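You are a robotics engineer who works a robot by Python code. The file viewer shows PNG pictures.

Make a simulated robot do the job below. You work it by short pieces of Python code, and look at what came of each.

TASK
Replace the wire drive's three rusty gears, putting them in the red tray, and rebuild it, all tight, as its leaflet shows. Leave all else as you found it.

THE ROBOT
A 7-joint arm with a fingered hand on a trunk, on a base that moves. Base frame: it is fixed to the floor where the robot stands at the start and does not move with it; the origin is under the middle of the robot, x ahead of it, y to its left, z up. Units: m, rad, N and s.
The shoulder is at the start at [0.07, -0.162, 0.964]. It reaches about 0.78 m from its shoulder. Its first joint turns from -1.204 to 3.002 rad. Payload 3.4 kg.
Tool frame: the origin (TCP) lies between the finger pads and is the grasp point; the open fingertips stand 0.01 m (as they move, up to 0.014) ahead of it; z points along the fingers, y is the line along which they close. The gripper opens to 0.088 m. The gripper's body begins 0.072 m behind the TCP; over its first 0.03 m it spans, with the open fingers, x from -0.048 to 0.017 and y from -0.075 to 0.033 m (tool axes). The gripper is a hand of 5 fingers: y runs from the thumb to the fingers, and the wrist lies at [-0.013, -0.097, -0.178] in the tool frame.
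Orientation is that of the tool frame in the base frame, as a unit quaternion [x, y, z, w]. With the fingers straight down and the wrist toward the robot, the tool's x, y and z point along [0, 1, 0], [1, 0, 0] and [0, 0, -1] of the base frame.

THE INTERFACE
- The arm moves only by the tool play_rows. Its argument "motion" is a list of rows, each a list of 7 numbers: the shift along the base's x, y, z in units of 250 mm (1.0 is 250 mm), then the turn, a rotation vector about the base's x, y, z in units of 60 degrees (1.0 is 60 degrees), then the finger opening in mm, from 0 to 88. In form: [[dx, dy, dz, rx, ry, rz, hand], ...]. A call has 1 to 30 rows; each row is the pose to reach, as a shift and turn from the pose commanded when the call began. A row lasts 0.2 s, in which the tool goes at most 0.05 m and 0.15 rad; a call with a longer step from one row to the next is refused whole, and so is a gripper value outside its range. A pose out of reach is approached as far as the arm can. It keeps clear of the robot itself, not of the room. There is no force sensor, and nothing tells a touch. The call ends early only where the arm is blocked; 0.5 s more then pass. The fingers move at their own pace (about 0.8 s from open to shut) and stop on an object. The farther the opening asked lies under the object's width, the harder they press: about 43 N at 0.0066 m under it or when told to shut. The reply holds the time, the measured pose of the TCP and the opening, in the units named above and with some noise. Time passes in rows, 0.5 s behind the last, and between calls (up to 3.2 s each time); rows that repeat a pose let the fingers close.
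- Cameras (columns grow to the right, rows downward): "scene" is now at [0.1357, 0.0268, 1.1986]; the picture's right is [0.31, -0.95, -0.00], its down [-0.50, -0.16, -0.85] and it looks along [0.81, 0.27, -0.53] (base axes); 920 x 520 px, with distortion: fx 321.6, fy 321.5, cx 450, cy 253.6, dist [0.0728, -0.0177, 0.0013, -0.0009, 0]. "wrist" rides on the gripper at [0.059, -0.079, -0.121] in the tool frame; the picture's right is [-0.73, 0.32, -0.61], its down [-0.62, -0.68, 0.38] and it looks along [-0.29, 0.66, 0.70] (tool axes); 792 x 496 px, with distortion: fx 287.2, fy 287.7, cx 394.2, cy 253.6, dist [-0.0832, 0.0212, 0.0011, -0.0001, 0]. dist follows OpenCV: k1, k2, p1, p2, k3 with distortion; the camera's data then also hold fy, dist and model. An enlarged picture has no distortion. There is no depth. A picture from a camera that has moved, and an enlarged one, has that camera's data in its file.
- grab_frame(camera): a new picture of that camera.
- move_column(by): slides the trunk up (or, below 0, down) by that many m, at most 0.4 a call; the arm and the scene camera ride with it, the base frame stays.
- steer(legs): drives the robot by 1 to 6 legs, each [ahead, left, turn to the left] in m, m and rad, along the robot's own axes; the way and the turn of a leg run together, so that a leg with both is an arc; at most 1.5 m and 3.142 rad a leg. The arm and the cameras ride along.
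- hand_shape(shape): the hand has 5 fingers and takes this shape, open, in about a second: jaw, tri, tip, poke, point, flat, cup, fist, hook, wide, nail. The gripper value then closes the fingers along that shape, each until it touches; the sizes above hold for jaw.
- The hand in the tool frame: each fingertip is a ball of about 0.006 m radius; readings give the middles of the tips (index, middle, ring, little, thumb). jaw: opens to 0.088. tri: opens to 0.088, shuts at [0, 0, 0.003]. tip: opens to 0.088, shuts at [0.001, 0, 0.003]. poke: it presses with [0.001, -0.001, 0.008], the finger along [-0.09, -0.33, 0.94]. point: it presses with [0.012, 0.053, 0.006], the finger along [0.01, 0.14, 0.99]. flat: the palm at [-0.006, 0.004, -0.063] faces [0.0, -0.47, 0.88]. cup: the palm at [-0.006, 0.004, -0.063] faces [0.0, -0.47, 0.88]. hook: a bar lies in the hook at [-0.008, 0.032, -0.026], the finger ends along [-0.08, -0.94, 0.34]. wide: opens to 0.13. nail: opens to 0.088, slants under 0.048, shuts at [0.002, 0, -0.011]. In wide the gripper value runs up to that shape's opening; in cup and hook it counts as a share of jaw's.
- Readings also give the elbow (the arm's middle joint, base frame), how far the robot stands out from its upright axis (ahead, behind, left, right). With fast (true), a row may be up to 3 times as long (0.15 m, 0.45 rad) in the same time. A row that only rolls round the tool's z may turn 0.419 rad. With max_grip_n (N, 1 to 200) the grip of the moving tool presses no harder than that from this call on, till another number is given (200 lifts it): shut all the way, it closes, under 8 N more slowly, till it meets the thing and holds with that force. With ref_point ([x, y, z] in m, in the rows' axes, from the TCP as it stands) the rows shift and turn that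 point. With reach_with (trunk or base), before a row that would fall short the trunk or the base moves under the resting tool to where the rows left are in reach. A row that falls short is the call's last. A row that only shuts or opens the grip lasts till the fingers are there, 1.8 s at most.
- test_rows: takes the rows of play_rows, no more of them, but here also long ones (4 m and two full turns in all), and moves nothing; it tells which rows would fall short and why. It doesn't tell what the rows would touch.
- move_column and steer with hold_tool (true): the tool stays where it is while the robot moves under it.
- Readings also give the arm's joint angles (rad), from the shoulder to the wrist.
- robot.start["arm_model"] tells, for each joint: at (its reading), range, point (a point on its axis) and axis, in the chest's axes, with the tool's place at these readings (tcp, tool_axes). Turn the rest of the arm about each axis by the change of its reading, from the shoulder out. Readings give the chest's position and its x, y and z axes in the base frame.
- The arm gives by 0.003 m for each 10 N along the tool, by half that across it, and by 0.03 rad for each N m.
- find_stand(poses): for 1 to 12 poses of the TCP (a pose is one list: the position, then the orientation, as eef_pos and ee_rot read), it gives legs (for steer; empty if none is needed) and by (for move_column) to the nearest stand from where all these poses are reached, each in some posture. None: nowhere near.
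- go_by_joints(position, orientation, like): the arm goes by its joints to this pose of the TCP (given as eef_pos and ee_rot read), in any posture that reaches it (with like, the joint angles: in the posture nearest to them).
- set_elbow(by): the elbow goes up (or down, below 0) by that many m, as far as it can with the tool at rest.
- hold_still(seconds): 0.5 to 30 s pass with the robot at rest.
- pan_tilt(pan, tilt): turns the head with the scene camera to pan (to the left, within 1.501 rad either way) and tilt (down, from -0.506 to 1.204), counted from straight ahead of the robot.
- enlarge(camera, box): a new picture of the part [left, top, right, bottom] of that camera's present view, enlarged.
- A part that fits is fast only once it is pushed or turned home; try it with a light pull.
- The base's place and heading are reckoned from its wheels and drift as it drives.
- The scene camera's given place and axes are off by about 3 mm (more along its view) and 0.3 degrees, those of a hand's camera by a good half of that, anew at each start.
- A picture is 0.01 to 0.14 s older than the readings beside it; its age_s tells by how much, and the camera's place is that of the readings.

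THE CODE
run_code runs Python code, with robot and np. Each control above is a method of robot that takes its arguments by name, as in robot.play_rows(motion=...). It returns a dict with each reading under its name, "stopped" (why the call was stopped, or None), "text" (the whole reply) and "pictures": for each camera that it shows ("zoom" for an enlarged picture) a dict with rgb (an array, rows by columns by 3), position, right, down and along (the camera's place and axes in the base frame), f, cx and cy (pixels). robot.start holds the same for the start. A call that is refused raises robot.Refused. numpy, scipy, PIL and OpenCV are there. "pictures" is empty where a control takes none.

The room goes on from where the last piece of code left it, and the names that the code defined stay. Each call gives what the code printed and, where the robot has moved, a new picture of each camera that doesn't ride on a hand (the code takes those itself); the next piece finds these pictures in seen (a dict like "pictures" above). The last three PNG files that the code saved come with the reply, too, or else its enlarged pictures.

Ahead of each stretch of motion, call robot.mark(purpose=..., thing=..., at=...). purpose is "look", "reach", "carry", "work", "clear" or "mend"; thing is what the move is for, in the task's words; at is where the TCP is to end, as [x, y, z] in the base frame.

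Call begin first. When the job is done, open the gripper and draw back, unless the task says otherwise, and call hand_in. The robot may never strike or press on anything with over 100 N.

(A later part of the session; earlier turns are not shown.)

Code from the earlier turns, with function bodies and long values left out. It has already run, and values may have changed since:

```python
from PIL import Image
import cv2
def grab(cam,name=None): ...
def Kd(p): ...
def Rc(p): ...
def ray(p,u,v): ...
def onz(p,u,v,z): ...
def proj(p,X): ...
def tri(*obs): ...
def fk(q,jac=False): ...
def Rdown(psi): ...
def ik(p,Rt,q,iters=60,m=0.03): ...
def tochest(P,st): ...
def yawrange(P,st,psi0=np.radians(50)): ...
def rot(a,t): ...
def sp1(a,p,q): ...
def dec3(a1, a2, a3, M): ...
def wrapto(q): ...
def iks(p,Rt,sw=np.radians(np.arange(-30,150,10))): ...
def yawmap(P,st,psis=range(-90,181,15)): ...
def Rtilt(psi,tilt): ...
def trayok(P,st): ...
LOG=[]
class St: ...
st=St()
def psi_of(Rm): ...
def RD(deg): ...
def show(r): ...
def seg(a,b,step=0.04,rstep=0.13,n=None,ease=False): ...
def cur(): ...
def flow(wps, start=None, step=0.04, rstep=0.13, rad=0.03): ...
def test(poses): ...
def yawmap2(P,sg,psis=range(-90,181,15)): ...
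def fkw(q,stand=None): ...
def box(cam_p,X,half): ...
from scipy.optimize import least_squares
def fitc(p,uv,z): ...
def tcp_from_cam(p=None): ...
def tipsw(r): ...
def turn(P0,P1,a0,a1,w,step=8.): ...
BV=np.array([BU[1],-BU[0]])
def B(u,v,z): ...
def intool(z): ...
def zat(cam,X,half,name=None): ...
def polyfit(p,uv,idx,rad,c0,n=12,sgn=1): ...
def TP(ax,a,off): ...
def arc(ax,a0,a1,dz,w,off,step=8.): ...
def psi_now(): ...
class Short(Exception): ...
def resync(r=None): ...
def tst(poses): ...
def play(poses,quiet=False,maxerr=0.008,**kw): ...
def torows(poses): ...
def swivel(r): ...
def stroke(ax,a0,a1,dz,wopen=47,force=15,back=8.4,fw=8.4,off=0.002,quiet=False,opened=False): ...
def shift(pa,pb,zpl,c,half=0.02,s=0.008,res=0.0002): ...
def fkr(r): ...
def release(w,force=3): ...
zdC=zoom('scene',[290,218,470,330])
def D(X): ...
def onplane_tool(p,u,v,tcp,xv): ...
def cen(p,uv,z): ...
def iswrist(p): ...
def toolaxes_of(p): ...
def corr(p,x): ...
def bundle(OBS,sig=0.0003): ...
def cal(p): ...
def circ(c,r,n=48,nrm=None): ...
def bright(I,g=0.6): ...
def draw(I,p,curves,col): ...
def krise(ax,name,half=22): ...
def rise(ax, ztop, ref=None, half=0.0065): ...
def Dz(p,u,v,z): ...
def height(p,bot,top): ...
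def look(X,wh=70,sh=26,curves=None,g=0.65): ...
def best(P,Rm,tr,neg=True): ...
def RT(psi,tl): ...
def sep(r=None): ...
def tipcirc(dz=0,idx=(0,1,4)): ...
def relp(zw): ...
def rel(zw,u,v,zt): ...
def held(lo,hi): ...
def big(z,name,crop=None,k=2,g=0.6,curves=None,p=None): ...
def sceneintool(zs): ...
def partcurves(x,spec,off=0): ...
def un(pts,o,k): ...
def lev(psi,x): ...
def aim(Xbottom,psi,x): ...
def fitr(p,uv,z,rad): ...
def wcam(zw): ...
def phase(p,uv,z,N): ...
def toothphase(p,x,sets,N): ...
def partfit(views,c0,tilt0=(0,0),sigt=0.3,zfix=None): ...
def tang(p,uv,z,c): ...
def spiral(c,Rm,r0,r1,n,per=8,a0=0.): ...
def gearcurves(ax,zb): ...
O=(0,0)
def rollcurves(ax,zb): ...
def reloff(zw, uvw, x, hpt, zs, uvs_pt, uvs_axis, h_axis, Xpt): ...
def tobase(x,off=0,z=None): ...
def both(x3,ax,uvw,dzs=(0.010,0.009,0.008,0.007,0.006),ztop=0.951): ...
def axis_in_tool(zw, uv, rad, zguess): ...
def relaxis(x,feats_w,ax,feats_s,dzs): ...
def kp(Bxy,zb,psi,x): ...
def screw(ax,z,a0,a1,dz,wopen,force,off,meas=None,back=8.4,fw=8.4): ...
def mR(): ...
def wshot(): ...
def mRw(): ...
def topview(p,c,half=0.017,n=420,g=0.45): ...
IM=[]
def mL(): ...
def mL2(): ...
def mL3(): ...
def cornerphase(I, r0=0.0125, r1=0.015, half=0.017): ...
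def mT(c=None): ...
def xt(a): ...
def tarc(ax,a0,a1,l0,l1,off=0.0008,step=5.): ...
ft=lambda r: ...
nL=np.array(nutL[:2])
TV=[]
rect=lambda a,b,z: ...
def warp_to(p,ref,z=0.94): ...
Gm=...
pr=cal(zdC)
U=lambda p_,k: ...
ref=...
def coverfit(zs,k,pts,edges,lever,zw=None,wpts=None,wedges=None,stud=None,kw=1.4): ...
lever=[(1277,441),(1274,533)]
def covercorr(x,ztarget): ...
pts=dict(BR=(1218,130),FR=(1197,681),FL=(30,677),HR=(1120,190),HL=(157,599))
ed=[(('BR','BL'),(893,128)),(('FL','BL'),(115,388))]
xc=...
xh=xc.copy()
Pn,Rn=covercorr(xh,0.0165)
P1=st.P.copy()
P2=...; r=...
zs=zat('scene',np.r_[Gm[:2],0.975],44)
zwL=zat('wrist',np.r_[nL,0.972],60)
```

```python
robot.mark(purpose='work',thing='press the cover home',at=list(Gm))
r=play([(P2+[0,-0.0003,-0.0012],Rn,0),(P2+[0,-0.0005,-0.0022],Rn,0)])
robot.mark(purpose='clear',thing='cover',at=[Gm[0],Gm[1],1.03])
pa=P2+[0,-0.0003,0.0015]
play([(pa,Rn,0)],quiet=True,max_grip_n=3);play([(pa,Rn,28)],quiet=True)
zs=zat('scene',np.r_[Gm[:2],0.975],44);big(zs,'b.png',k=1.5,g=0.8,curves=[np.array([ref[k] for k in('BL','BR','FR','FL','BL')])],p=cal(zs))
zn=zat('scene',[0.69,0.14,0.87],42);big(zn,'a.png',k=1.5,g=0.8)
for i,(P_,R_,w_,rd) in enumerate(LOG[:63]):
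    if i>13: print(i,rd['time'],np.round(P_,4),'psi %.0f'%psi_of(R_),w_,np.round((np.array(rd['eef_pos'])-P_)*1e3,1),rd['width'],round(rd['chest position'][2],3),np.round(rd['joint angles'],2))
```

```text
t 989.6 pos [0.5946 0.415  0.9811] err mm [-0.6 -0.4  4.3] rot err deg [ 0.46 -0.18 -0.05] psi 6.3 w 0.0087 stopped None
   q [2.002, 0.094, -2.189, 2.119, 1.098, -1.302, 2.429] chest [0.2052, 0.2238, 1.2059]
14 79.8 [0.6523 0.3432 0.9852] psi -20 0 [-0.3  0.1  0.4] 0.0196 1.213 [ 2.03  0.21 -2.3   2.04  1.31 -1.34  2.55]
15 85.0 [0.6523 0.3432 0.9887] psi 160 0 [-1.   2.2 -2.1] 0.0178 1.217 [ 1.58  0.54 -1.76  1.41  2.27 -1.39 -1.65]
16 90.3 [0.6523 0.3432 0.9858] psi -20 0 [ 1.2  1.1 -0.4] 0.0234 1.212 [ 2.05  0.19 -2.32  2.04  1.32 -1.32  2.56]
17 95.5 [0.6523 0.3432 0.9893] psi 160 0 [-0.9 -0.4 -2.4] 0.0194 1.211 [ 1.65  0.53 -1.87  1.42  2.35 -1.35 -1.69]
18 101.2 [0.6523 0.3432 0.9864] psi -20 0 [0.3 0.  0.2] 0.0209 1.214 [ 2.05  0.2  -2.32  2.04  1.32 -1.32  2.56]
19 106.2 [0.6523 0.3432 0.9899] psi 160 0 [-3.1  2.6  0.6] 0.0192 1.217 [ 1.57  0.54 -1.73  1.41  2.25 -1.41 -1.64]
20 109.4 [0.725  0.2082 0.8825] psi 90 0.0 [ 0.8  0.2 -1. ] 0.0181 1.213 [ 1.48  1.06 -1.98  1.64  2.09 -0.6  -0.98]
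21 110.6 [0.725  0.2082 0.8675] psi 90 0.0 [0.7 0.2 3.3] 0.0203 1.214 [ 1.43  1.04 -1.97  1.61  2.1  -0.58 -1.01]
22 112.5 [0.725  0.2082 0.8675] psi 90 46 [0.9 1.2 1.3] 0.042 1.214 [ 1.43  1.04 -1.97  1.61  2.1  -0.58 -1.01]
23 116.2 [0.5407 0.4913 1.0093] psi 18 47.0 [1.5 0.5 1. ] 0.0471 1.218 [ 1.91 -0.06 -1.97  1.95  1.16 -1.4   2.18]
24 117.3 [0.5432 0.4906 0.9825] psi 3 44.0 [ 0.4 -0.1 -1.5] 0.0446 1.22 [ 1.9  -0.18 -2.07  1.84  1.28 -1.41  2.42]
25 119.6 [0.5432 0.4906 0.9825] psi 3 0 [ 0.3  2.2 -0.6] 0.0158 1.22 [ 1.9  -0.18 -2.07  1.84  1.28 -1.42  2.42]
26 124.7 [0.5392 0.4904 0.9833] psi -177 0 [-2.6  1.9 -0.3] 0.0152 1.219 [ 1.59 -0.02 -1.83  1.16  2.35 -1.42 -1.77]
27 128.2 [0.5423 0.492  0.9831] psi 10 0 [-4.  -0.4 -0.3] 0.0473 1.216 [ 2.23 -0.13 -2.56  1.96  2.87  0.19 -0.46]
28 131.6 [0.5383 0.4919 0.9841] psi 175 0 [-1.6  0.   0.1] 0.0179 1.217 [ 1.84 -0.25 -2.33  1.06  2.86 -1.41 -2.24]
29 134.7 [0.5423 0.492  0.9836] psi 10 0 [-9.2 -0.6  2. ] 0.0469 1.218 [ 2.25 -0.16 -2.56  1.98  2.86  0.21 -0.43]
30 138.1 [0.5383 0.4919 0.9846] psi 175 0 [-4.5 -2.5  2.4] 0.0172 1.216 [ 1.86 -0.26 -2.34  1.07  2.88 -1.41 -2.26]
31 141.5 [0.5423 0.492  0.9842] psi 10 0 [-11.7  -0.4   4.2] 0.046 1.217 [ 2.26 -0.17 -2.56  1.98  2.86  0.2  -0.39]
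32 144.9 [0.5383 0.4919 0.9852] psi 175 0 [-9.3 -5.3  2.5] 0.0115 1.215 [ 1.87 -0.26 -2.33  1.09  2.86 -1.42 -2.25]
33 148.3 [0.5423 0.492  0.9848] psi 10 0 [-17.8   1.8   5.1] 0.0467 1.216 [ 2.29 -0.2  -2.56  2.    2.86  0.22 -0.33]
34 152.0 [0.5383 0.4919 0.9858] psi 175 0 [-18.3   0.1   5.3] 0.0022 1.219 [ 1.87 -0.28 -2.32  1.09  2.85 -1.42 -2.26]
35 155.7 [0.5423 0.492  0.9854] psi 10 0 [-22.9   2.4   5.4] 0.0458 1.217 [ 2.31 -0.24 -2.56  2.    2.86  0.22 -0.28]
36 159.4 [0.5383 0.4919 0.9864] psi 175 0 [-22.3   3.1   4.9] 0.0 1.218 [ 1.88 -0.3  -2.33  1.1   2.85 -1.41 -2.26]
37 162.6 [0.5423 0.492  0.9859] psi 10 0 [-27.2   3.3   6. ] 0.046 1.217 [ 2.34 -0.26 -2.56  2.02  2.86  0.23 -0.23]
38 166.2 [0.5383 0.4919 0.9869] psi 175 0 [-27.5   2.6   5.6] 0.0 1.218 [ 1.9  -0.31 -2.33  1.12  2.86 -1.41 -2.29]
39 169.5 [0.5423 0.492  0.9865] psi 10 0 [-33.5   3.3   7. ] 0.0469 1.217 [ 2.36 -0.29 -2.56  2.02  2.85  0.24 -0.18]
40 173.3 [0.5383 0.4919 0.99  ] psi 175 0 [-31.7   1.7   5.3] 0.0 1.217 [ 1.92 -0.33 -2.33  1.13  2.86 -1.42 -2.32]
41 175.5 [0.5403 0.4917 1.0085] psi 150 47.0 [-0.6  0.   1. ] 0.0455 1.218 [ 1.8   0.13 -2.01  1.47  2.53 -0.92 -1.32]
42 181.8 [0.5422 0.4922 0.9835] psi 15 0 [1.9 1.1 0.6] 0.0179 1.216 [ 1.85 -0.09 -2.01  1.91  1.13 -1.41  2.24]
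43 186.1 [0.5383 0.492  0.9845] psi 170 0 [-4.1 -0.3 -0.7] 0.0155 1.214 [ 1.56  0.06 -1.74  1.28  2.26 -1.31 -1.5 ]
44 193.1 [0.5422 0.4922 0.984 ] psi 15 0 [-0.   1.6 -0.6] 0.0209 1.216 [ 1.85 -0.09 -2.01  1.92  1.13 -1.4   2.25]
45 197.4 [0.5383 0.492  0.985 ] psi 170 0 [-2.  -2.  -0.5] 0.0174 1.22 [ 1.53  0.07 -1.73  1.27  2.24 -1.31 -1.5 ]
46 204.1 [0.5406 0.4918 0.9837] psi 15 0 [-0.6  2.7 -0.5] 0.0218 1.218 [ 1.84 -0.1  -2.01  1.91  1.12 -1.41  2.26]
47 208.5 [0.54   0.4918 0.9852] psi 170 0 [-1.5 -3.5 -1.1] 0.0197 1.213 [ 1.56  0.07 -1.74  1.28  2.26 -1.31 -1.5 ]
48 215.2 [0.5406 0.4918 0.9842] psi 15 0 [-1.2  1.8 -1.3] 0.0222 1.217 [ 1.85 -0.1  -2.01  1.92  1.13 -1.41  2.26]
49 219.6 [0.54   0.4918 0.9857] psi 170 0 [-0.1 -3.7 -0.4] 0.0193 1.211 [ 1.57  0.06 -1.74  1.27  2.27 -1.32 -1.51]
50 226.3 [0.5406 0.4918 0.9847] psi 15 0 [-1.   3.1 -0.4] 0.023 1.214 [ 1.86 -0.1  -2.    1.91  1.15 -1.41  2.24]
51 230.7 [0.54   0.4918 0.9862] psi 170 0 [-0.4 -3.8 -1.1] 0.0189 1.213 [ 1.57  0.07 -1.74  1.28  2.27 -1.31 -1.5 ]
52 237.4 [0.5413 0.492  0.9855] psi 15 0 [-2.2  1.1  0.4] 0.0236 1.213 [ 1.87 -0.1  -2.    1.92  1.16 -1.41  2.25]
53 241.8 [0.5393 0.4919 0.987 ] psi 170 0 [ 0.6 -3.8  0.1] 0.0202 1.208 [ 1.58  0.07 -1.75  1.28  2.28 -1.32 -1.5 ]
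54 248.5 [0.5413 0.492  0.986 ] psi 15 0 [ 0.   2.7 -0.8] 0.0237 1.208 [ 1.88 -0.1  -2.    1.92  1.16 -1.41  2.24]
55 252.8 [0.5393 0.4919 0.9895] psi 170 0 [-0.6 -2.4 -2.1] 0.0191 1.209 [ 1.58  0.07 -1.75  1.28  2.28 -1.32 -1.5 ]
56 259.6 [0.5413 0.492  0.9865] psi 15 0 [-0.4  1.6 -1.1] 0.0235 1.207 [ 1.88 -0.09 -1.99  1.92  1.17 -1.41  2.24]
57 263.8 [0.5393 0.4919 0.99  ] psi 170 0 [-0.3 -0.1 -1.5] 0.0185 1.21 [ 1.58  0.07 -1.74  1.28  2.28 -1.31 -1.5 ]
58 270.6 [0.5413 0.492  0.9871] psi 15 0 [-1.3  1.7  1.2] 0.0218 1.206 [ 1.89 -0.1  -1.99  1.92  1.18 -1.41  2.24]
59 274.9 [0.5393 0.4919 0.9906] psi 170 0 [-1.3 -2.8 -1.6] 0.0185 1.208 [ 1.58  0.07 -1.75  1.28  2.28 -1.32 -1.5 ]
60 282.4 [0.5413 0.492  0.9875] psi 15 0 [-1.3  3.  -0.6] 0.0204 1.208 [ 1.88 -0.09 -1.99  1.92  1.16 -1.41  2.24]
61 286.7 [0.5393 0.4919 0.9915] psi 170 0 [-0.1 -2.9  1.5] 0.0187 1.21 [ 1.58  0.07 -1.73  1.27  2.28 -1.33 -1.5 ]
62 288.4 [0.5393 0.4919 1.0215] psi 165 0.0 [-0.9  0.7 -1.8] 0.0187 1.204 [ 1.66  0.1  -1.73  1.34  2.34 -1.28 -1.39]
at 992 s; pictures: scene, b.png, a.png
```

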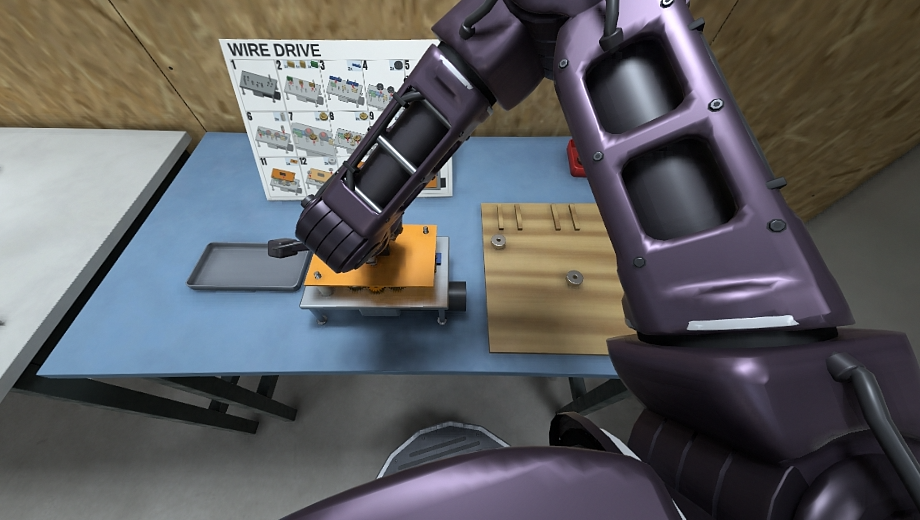

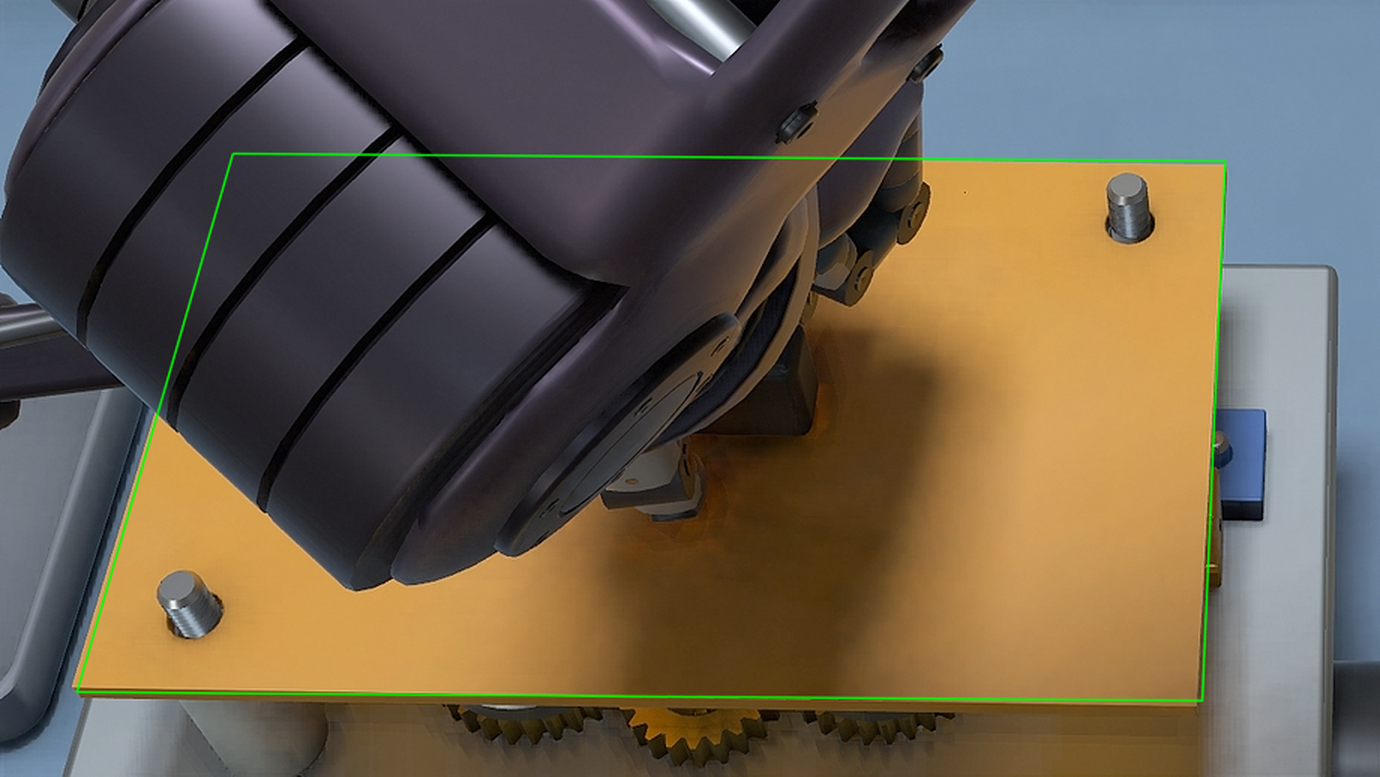

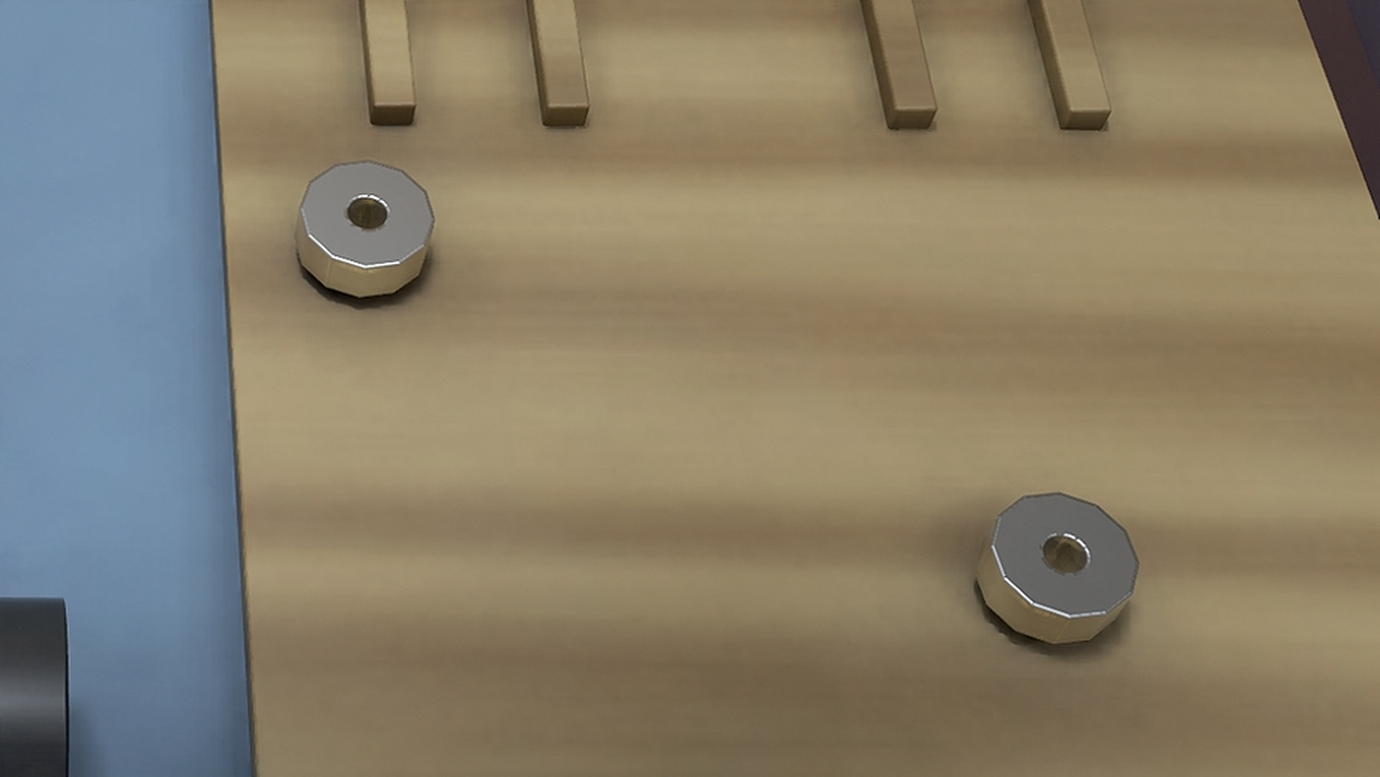

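```python
pz=cal(zn);N1=onz(pz,*U((367,212),1.5),0.873);N2=onz(pz,*U((1066,553),1.5),0.873);print(N1,N2)
ph=[]
for c in (N1,N2):
    z=zat('scene',c,14);ph.append(cornerphase(topview(z,c,half=0.019,n=400),0.0135,0.0165,0.019));
print(ph)
psN=min([ph[0][0]+15+30*k for k in range(6)],key=lambda a:abs(a-90));print(psN)
Pk=TP(np.r_[N1[:2],0.8700],psN,0.0012)+[0.0008,0.0008,0]
robot.mark(purpose='reach',thing='right thumb nut',at=list(Pk))
ps=flow([(np.r_[st.P[:2],1.03],RD(8),30),(np.array([0.665,0.29,1.025]),RD(55),44),(Pk+[0,0,0.075],RD(psN),46),(Pk+[0,0,0.022],RD(psN),46)],step=0.035,rad=0.03)
r=play(ps)
zw=zat('wrist',Pk+[0,0,0],70)
Pt,Rt=tcp_from_cam();zt=Pt[2]-0.873
big(zw,'a.png',k=1.4,g=0.8,curves=[circ([0,-0.0012,zt],0.015),circ([0,-0.0012,zt],0.0042)],p=relp(zw))
zE2=zat('scene',np.r_[Gm[:2],0.96],56);big(zE2,'b.png',k=1.5,g=0.8,curves=[np.array([ref[k] for k in('BL','BR','FR','FL','BL')])],p=cal(zE2))
print(Pt,st.last['fingertips'])
```

```text
[0.7235 0.2113 0.873 ] [0.6568 0.0636 0.873 ]
[(1.9, 0.47), (0.2, 0.52)]
76.9
t 995.0 pos [0.7254 0.2135 0.8944] err mm [0.9 0.3 2.4] rot err deg [-0.1   0.13 -0.23] psi 76.7 w 0.0451 stopped None
   q [1.627, 1.077, -2.124, 1.777, 1.792, -0.463, -0.457] chest [0.2056, 0.2234, 1.2055]
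[0.726  0.2149 0.894 ] [[0.0077, 0.0295, 0.0028], [-0.0077, 0.0288, 0.0035], [-0.0212, -0.0052, -0.0469], [-0.0303, -0.0068, -0.0521], [0.0008, -0.0295, 0.0028]]
at 995 s; pictures: scene, a.png, b.png
```

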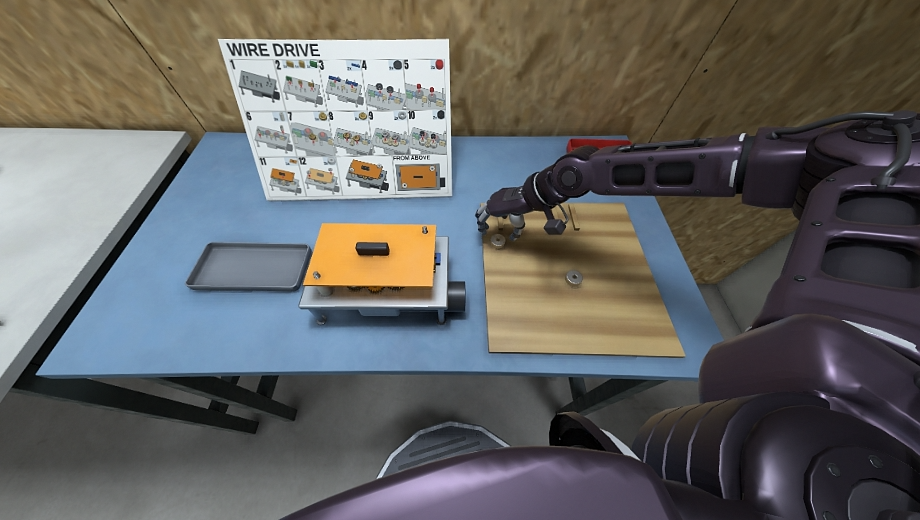

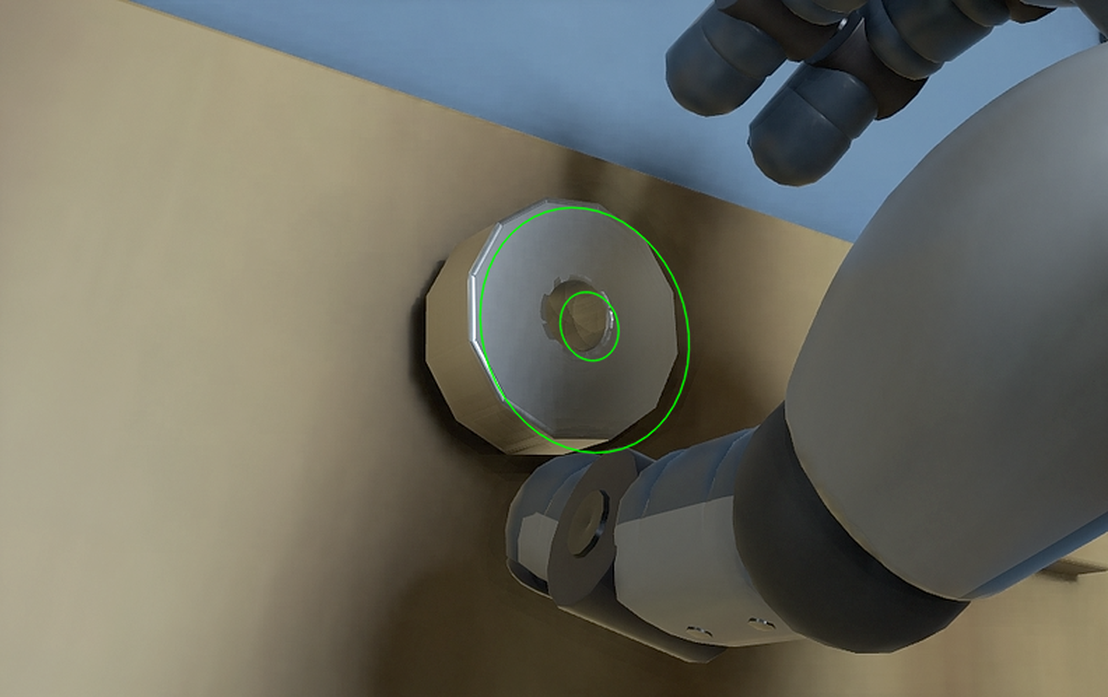

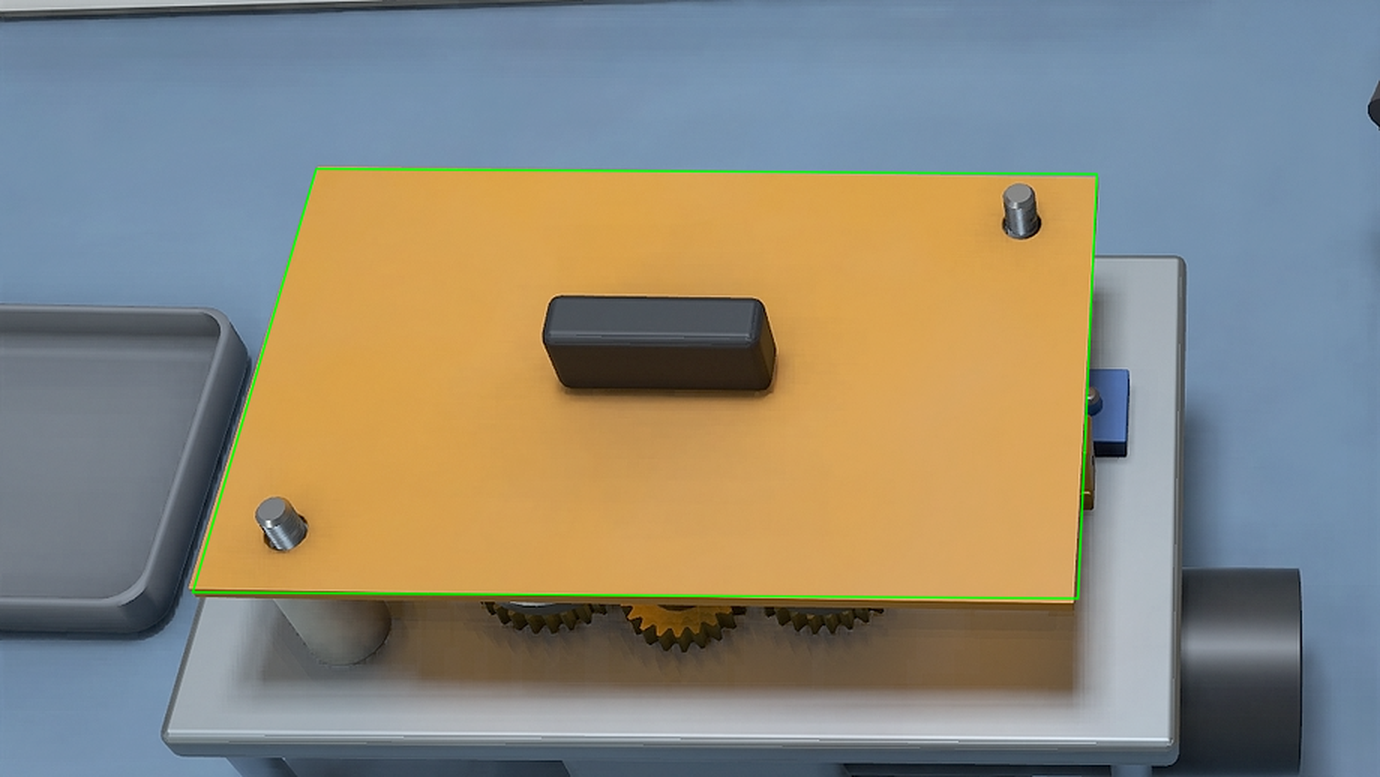

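```python
pw=relp(zw)
cor=un([(547,199),(600,204),(645,237),(674,289),(677,352),(657,407),(613,438),(555,437),(502,401),(471,340),(469,275),(497,222)],O,1.4)
for z_ in (zt-0.002,zt,zt+0.002): print(round(z_,4),np.round(fitc(pw,cor,z_)[0]*1e3,2))
c=fitc(pw,cor,zt)[0];d=Rt@np.r_[c[0],c[1]+0.0012,0];print(d*1e3)
Pg=np.r_[st.P[:2]+d[:2],0.8685]
r=play([(Pg+[0,0,0.010],RD(psN),44),(Pg+[0,0,0.002],RD(psN),44),(Pg,RD(psN),44)])
zw=zat('wrist',Pg+[0,0,0],70)
Pt,Rt=tcp_from_cam();zt=Pt[2]-0.873
big(zw,'a.png',k=1.4,g=0.8,curves=[circ([0,-0.0012,zt],0.015),circ([0,-0.0012,zt],0.0042)],p=relp(zw))
print(Pt,st.last['fingertips'])
```

```text
0.019 [ 2.74 -2.07 14.93]
0.021 [ 1.93 -0.95 15.15]
0.023 [ 1.11  0.17 15.36]
[-1.8167  0.6933  0.0037]
t 996.3 pos [0.7223 0.213  0.8696] err mm [-0.4 -0.9  1.1] rot err deg [-0.2   0.25 -0.34] psi 76.6 w 0.0445 stopped None
   q [1.597, 1.049, -2.173, 1.751, 1.806, -0.391, -0.483] chest [0.2061, 0.2221, 1.2031]
[0.7221 0.2143 0.8692] [[0.0075, 0.0276, 0.0032], [-0.0079, 0.0278, 0.0031], [-0.0212, -0.0052, -0.0469], [-0.0303, -0.0068, -0.0521], [0.0008, -0.0295, 0.0028]]
at 996 s; pictures: scene, a.png
```

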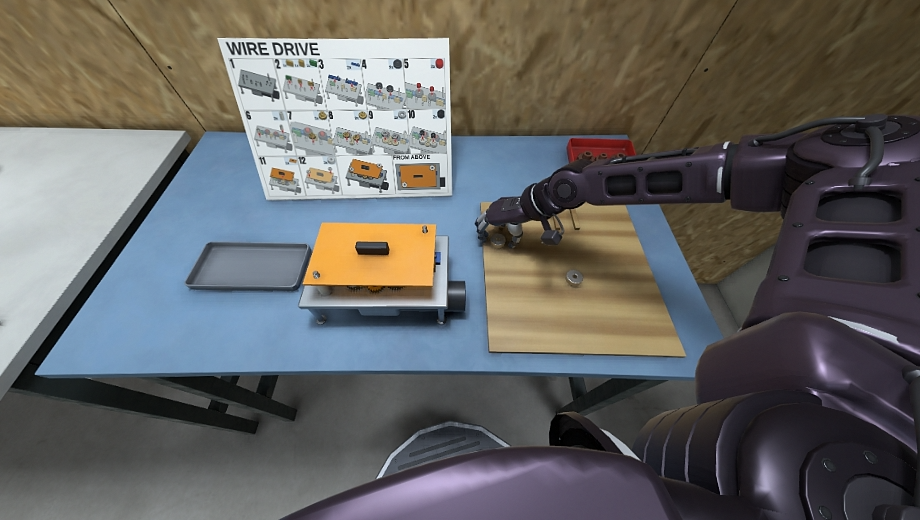

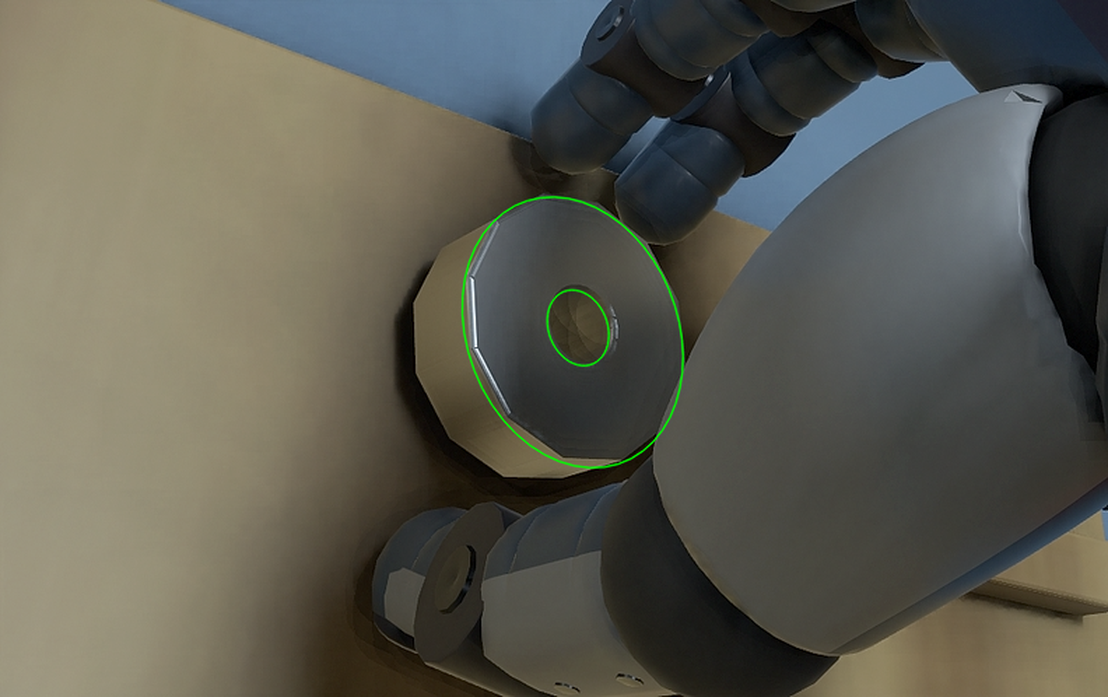

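```python
Pg=Pg+[0.0003,0.0002,0.0007]
r=play([(Pg,RD(psN),44),(Pg,RD(psN),0)],max_grip_n=12);print(ft(r))
SR=np.array([0.6512,0.3433]);SL=np.array([0.5401,0.4899])
if held(26,42):
    robot.mark(purpose='carry',thing='thumb nut onto the right stud',at=[SR[0],SR[1],0.987])
    Pab=TP(np.r_[SR,0.999],160,0.0012)+[0.0005,0.0,0]
    w0=(Pg+[0,0,0.012],RD(psN),0)
    ps=seg(cur(),w0,n=2)
    ps+=flow([(Pg+[-0.01,0.012,0.125],RD(112),0),(Pab+[0.005,-0.01,0.026],RD(157),0),(Pab+[0,0,0.003],RD(160),0)],start=w0,step=0.03,rad=0.04)+[(Pab,RD(160),0)]
    r=play(ps);held(25,38)
    zw=zat('wrist',np.r_[SR,0.988],55);big(zw,'a.png',k=1.6,g=0.7)
    zs=zat('scene',np.r_[SR,0.985],14);big(zs,'b.png',k=1.4,g=0.7)
    print(tcp_from_cam()[0],st.P,ft(r),swivel(r))
```

```text
t 998.1 pos [0.7223 0.2131 0.8701] err mm [-0.7 -1.   0.9] rot err deg [-0.2   0.25 -0.34] psi 76.6 w 0.0203 stopped None
   q [1.599, 1.049, -2.173, 1.752, 1.805, -0.391, -0.482] chest [0.206, 0.222, 1.2031]
[[8.4, 17.2], [-8.0, 16.5], [-0.3, -18.5]]
span 35.4
t 1001.6 pos [0.6526 0.3437 1.0009] err mm [ 2.  -0.   1.9] rot err deg [ 0.13 -0.19 -0.2 ] psi 159.8 w 0.0203 stopped None
   q [1.721, 0.524, -1.918, 1.426, 2.405, -1.349, -1.691] chest [0.2073, 0.2238, 1.2046]
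span 34.6
[0.6516 0.344  1.0011] [0.6506 0.3437 0.999 ] [[6.2, 16.1], [-7.9, 16.2], [-0.3, -18.5]] 106.9418226308603
at 1002 s; pictures: scene, a.png, b.png
```

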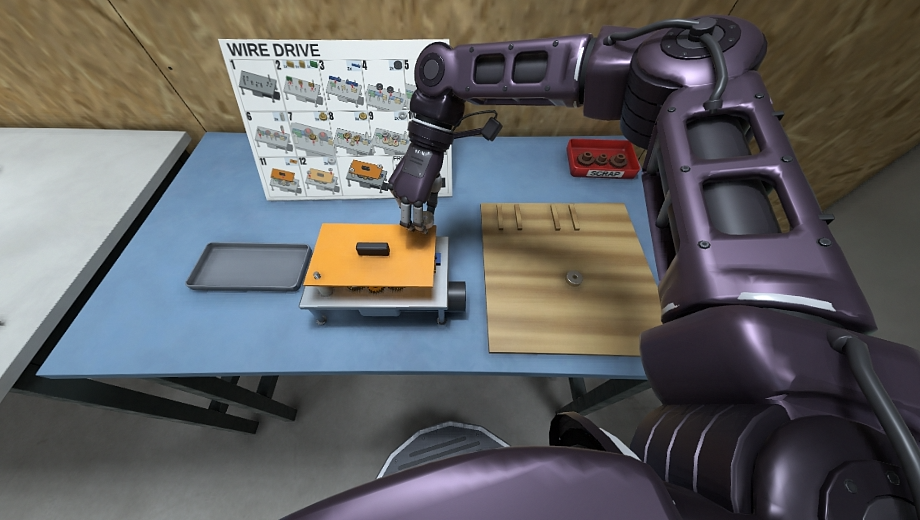

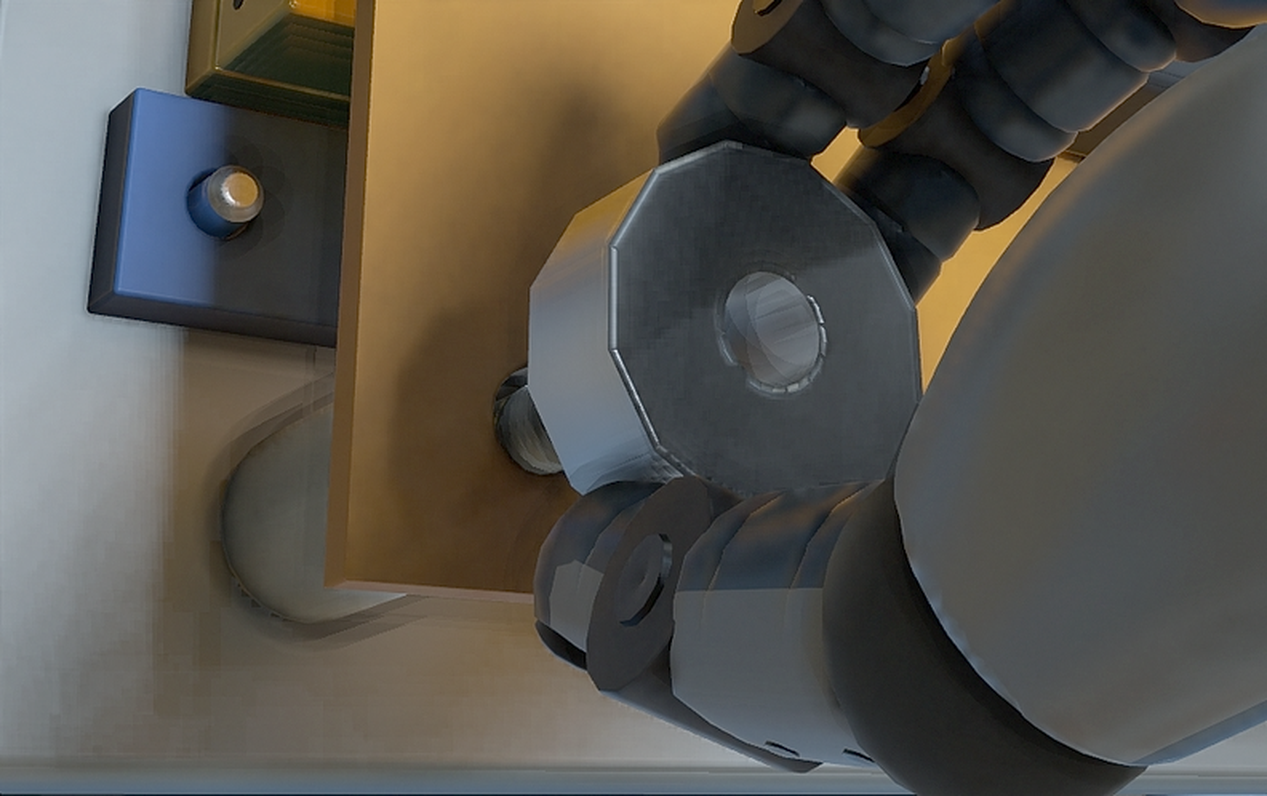

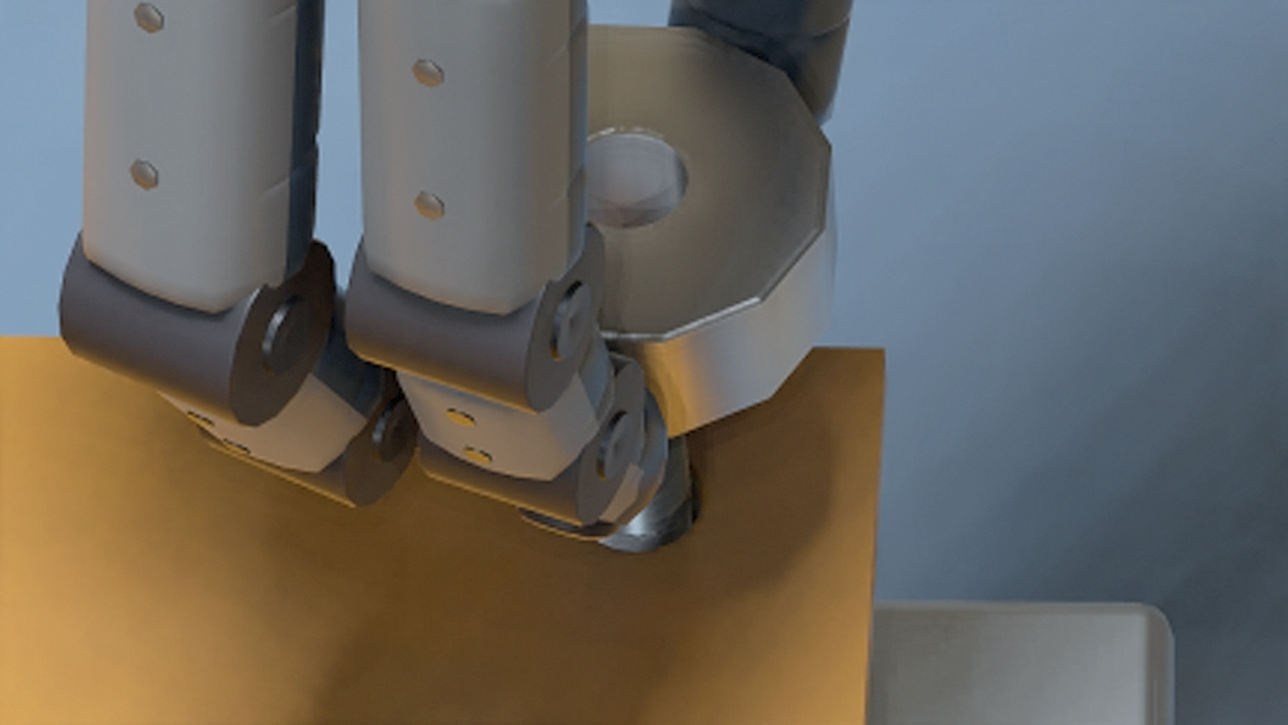

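```python
big(zE2,'c.png',crop=(640,100,750,180),k=8,g=0.8)
pe=cal(zE2);BRc=onz(pe,*U((1096.5,176),1.5),0.968);SRt=onz(pe,*U((1019,193),1.5),0.979);FLc=onz(pe,*U((189,589),1.5),0.968);SLt=onz(pe,*U((273,508),1.5),0.979);print(BRc,SRt,FLc,SLt)
RN=0.0151
def nutfit(FW,FS):
    pw=relp(zw);psn=sceneintool(zs);partfit([(pw,FW)],[0,0,0.013]);return partfit([(pw,FW),(psn,FS)],[0,0,0.013])
for hb in (0.0035,0.0045,0.0055):
    FW=[(RN,0.0158,un([(727,141),(806,160),(872,222),(916,307),(922,400),(657,447),(611,349),(611,247),(653,170)],O,1.6)),(RN,hb,un([(575,214),(529,289),(528,388),(571,485)],O,1.6)),(0,0.016,un([(772,331)],O,1.6))]
    FS=[(RN,0.0158,un([(697,28),(785,74),(831,146),(825,230),(762,302),(667,338)],O,1.4)),(RN,hb,un([(829,322),(772,398),(680,435)],O,1.4)),(0,0.016,un([(628,178)],O,1.4))]
    print(hb);x3=nutfit(FW,FS)
```

```text
[0.6678 0.3273 0.968 ] [0.6511 0.3431 0.979 ] [0.5231 0.5066 0.968 ] [0.54   0.4897 0.979 ]
0.0035
bottom mm [-1.2  2.7 15.6] tilt deg [-0.3 -0.7] offs [] scale 1.0 rms 1.08
bottom mm [-1.4  2.8 15.7] tilt deg [-0.1 -1.7] offs [ 1.3 -6.   0.7] scale 1.0 rms 1.74
0.0045
bottom mm [ 0.2  0.6 13.2] tilt deg [1.  0.3] offs [] scale 1.0 rms 0.75
bottom mm [-0.   0.9 13.5] tilt deg [ 0.4 -0. ] offs [ 1.6 -2.4  0.5] scale 1.0 rms 1.06
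0.0055
bottom mm [ 1.6 -1.7 10.6] tilt deg [2.1 1.5] offs [] scale 1.0 rms 1.04
bottom mm [ 1.2 -0.9 11.5] tilt deg [1.  1.2] offs [1.6 0.5 0.9] scale 1.0 rms 1.47
at 1002 s; pictures: c.png
```

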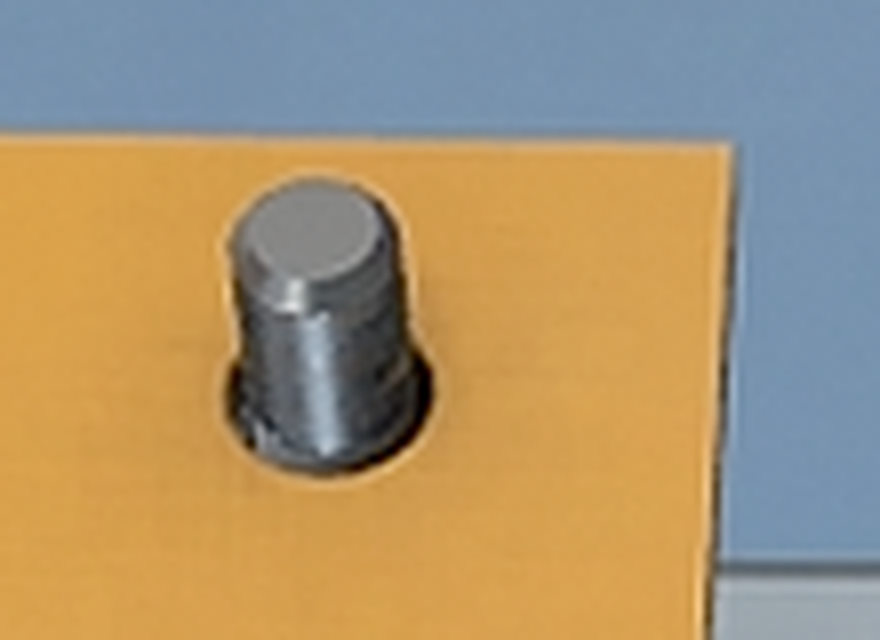

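```python
hb=0.0046
FW[1]=(RN,hb,FW[1][2]);FS[1]=(RN,hb,FS[1][2]);x3=nutfit(FW,FS)
def relpt(x,Xref,uvw,uvs,ax,zbs,extra=None):
    pw=relp(zw);Rt=zs['tcp'][1];pc=cal(zs);c,up=tobase(x,x[5:8]);o=np.array(pc['position'])
    es=(onz(pc,*uvs,Xref[2])-Xref)[:2] if uvs is not None else np.zeros(2);print('up',np.round(np.degrees(up[:2]),1),'scene ref err',np.round(es*1e3,2),'z',round(c[2],4))
    o_,d_=ray(pw,*uvw);ob=Rt@(o_-x[:3]);db=Rt@d_
    for zb in zbs:
        X=ob+db*((Xref[2]-zb)-ob[2])/db[2];Y=o+(c-o)*(zb-o[2])/(c[2]-o[2]);s=''
        if extra:
            r_,z_,uv=extra;Q=[]
            for u,v in uv:
                o2,d2=ray(pw,u,v);o2=Rt@(o2-x[:3]);d2=Rt@d2;Q.append((o2+d2*((z_-zb)-o2[2])/d2[2])[:2])
            Q=np.array(Q);s=np.round(-least_squares(lambda c_:np.linalg.norm(Q-c_,axis=1)-r_,np.zeros(2)).x*1e3,2)
        print('bottom z',zb,'wrist',np.round((Xref[:2]-X[:2]-ax)*1e3,2),'by hole',s,'scene',np.round((Y[:2]-ax-es)*1e3,2))
SR=SRt[:2].copy();SL=SLt[:2].copy()
relpt(x3,BRc,U((343,580),1.6),U((885,349),1.4),SR,[0.985,0.986,0.987,0.988,0.989],(0.005,0.968,un([(492,420),(499,385),(520,367),(504,455),(535,475)],O,1.6)))
```

```text
bottom mm [ 0.3  0.3 13. ] tilt deg [1.1 0.5] offs [] scale 1.0 rms 0.75
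bottom mm [ 0.1  0.7 13.3] tilt deg [0.5 0.1] offs [ 1.6 -2.   0.5] scale 1.0 rms 1.04
up [-0.5  0.1] scene ref err [-0.38 -0.36] z 0.9874
bottom z 0.985 wrist [0.3  0.68] by hole [0.55 0.56] scene [ 3.52 -0.3 ]
bottom z 0.986 wrist [0.56 0.23] by hole [0.91 0.05] scene [ 2.73 -0.52]
bottom z 0.987 wrist [ 0.82 -0.22] by hole [ 1.27 -0.47] scene [ 1.93 -0.74]
bottom z 0.988 wrist [ 1.08 -0.67] by hole [ 1.63 -0.98] scene [ 1.14 -0.95]
bottom z 0.989 wrist [ 1.34 -1.12] by hole [ 1.99 -1.5 ] scene [ 0.34 -1.17]
at 1002 s; pictures: none, as the robot has not moved
```

```python
xK=x3.copy();xK[:3]=[0.0001,0.0005,0.0132];xK[3:5]=np.radians([0.6,0.2])
Bc=st.P+st.R@xK[:3]+[-0.0009,0.0008,0];print(Bc,SR)
r=play([kp(Bc,z_,160,xK) for z_ in (0.982,0.979,0.9765,0.974,0.972,0.970)]);held(25,38)
def nutrise(ax,zt=0.9845,cam='scene'):
    z=zat('scene',np.r_[ax,zt],14);pc=cal(z);I=cv2.GaussianBlur(bright(z['rgb'],0.7).astype(np.float32),(0,0),1.2)
    gx=cv2.Sobel(I,-1,1,0);gy=cv2.Sobel(I,-1,0,1);best=[]
    for h in np.arange(-0.002,0.0125,0.0002):
        for dx in (-0.0008,-0.0004,0,0.0004,0.0008):
            c=np.r_[ax,zt+h]+dx*np.r_[BV,0];uv=proj(pc,circ(c,0.0044,60));n=uv-proj(pc,c);n/=np.linalg.norm(n,axis=1)[:,None]
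            u=uv[:,0].astype(np.float32)[None];v=uv[:,1].astype(np.float32)[None]
            g=cv2.remap(gx,u,v,cv2.INTER_LINEAR)[0]*n[:,:1]+cv2.remap(gy,u,v,cv2.INTER_LINEAR)[0]*n[:,1:]
            best.append((np.mean(np.minimum(np.linalg.norm(g,axis=1),60)),h,dx))
    s,h,dx=max(best);I2=bright(z['rgb'],0.7);draw(I2,pc,[circ(np.r_[ax,zt+h]+dx*np.r_[BV,0],0.0044)],(0,255,0));IM.append(I2);TV.append(topview(z,np.r_[ax,zt+h],half=0.019,n=400,g=0.7))
    return round(float(h)*1e3,1),round(float(s))
IM=[];TV=[];print(nutrise(SR));Image.fromarray(IM[-1]).resize((1288,725)).save('b.png')
zw=zat('wrist',np.r_[SR,0.98],55);big(zw,'a.png',k=1.6,g=0.7,curves=partcurves(x3,[(RN,0.0158),(RN,hb),(0.0042,0.016)]),p=relp(zw))
print(tcp_from_cam()[0],st.P)
```

```text
[0.6492 0.3446 0.9858] [0.6511 0.3431]
t 1003.2 pos [0.6508 0.3447 0.9858] err mm [1.  0.3 2.6] rot err deg [ 0.17 -0.1  -0.36] psi 159.6 w 0.0203 stopped None
   q [1.681, 0.522, -1.911, 1.414, 2.391, -1.333, -1.71] chest [0.2058, 0.2228, 1.2067]
span 33.9
(4.6, 39)
[0.6518 0.3451 0.9863] [0.6498 0.3444 0.9832]
at 1003 s; pictures: scene, b.png, a.png
```

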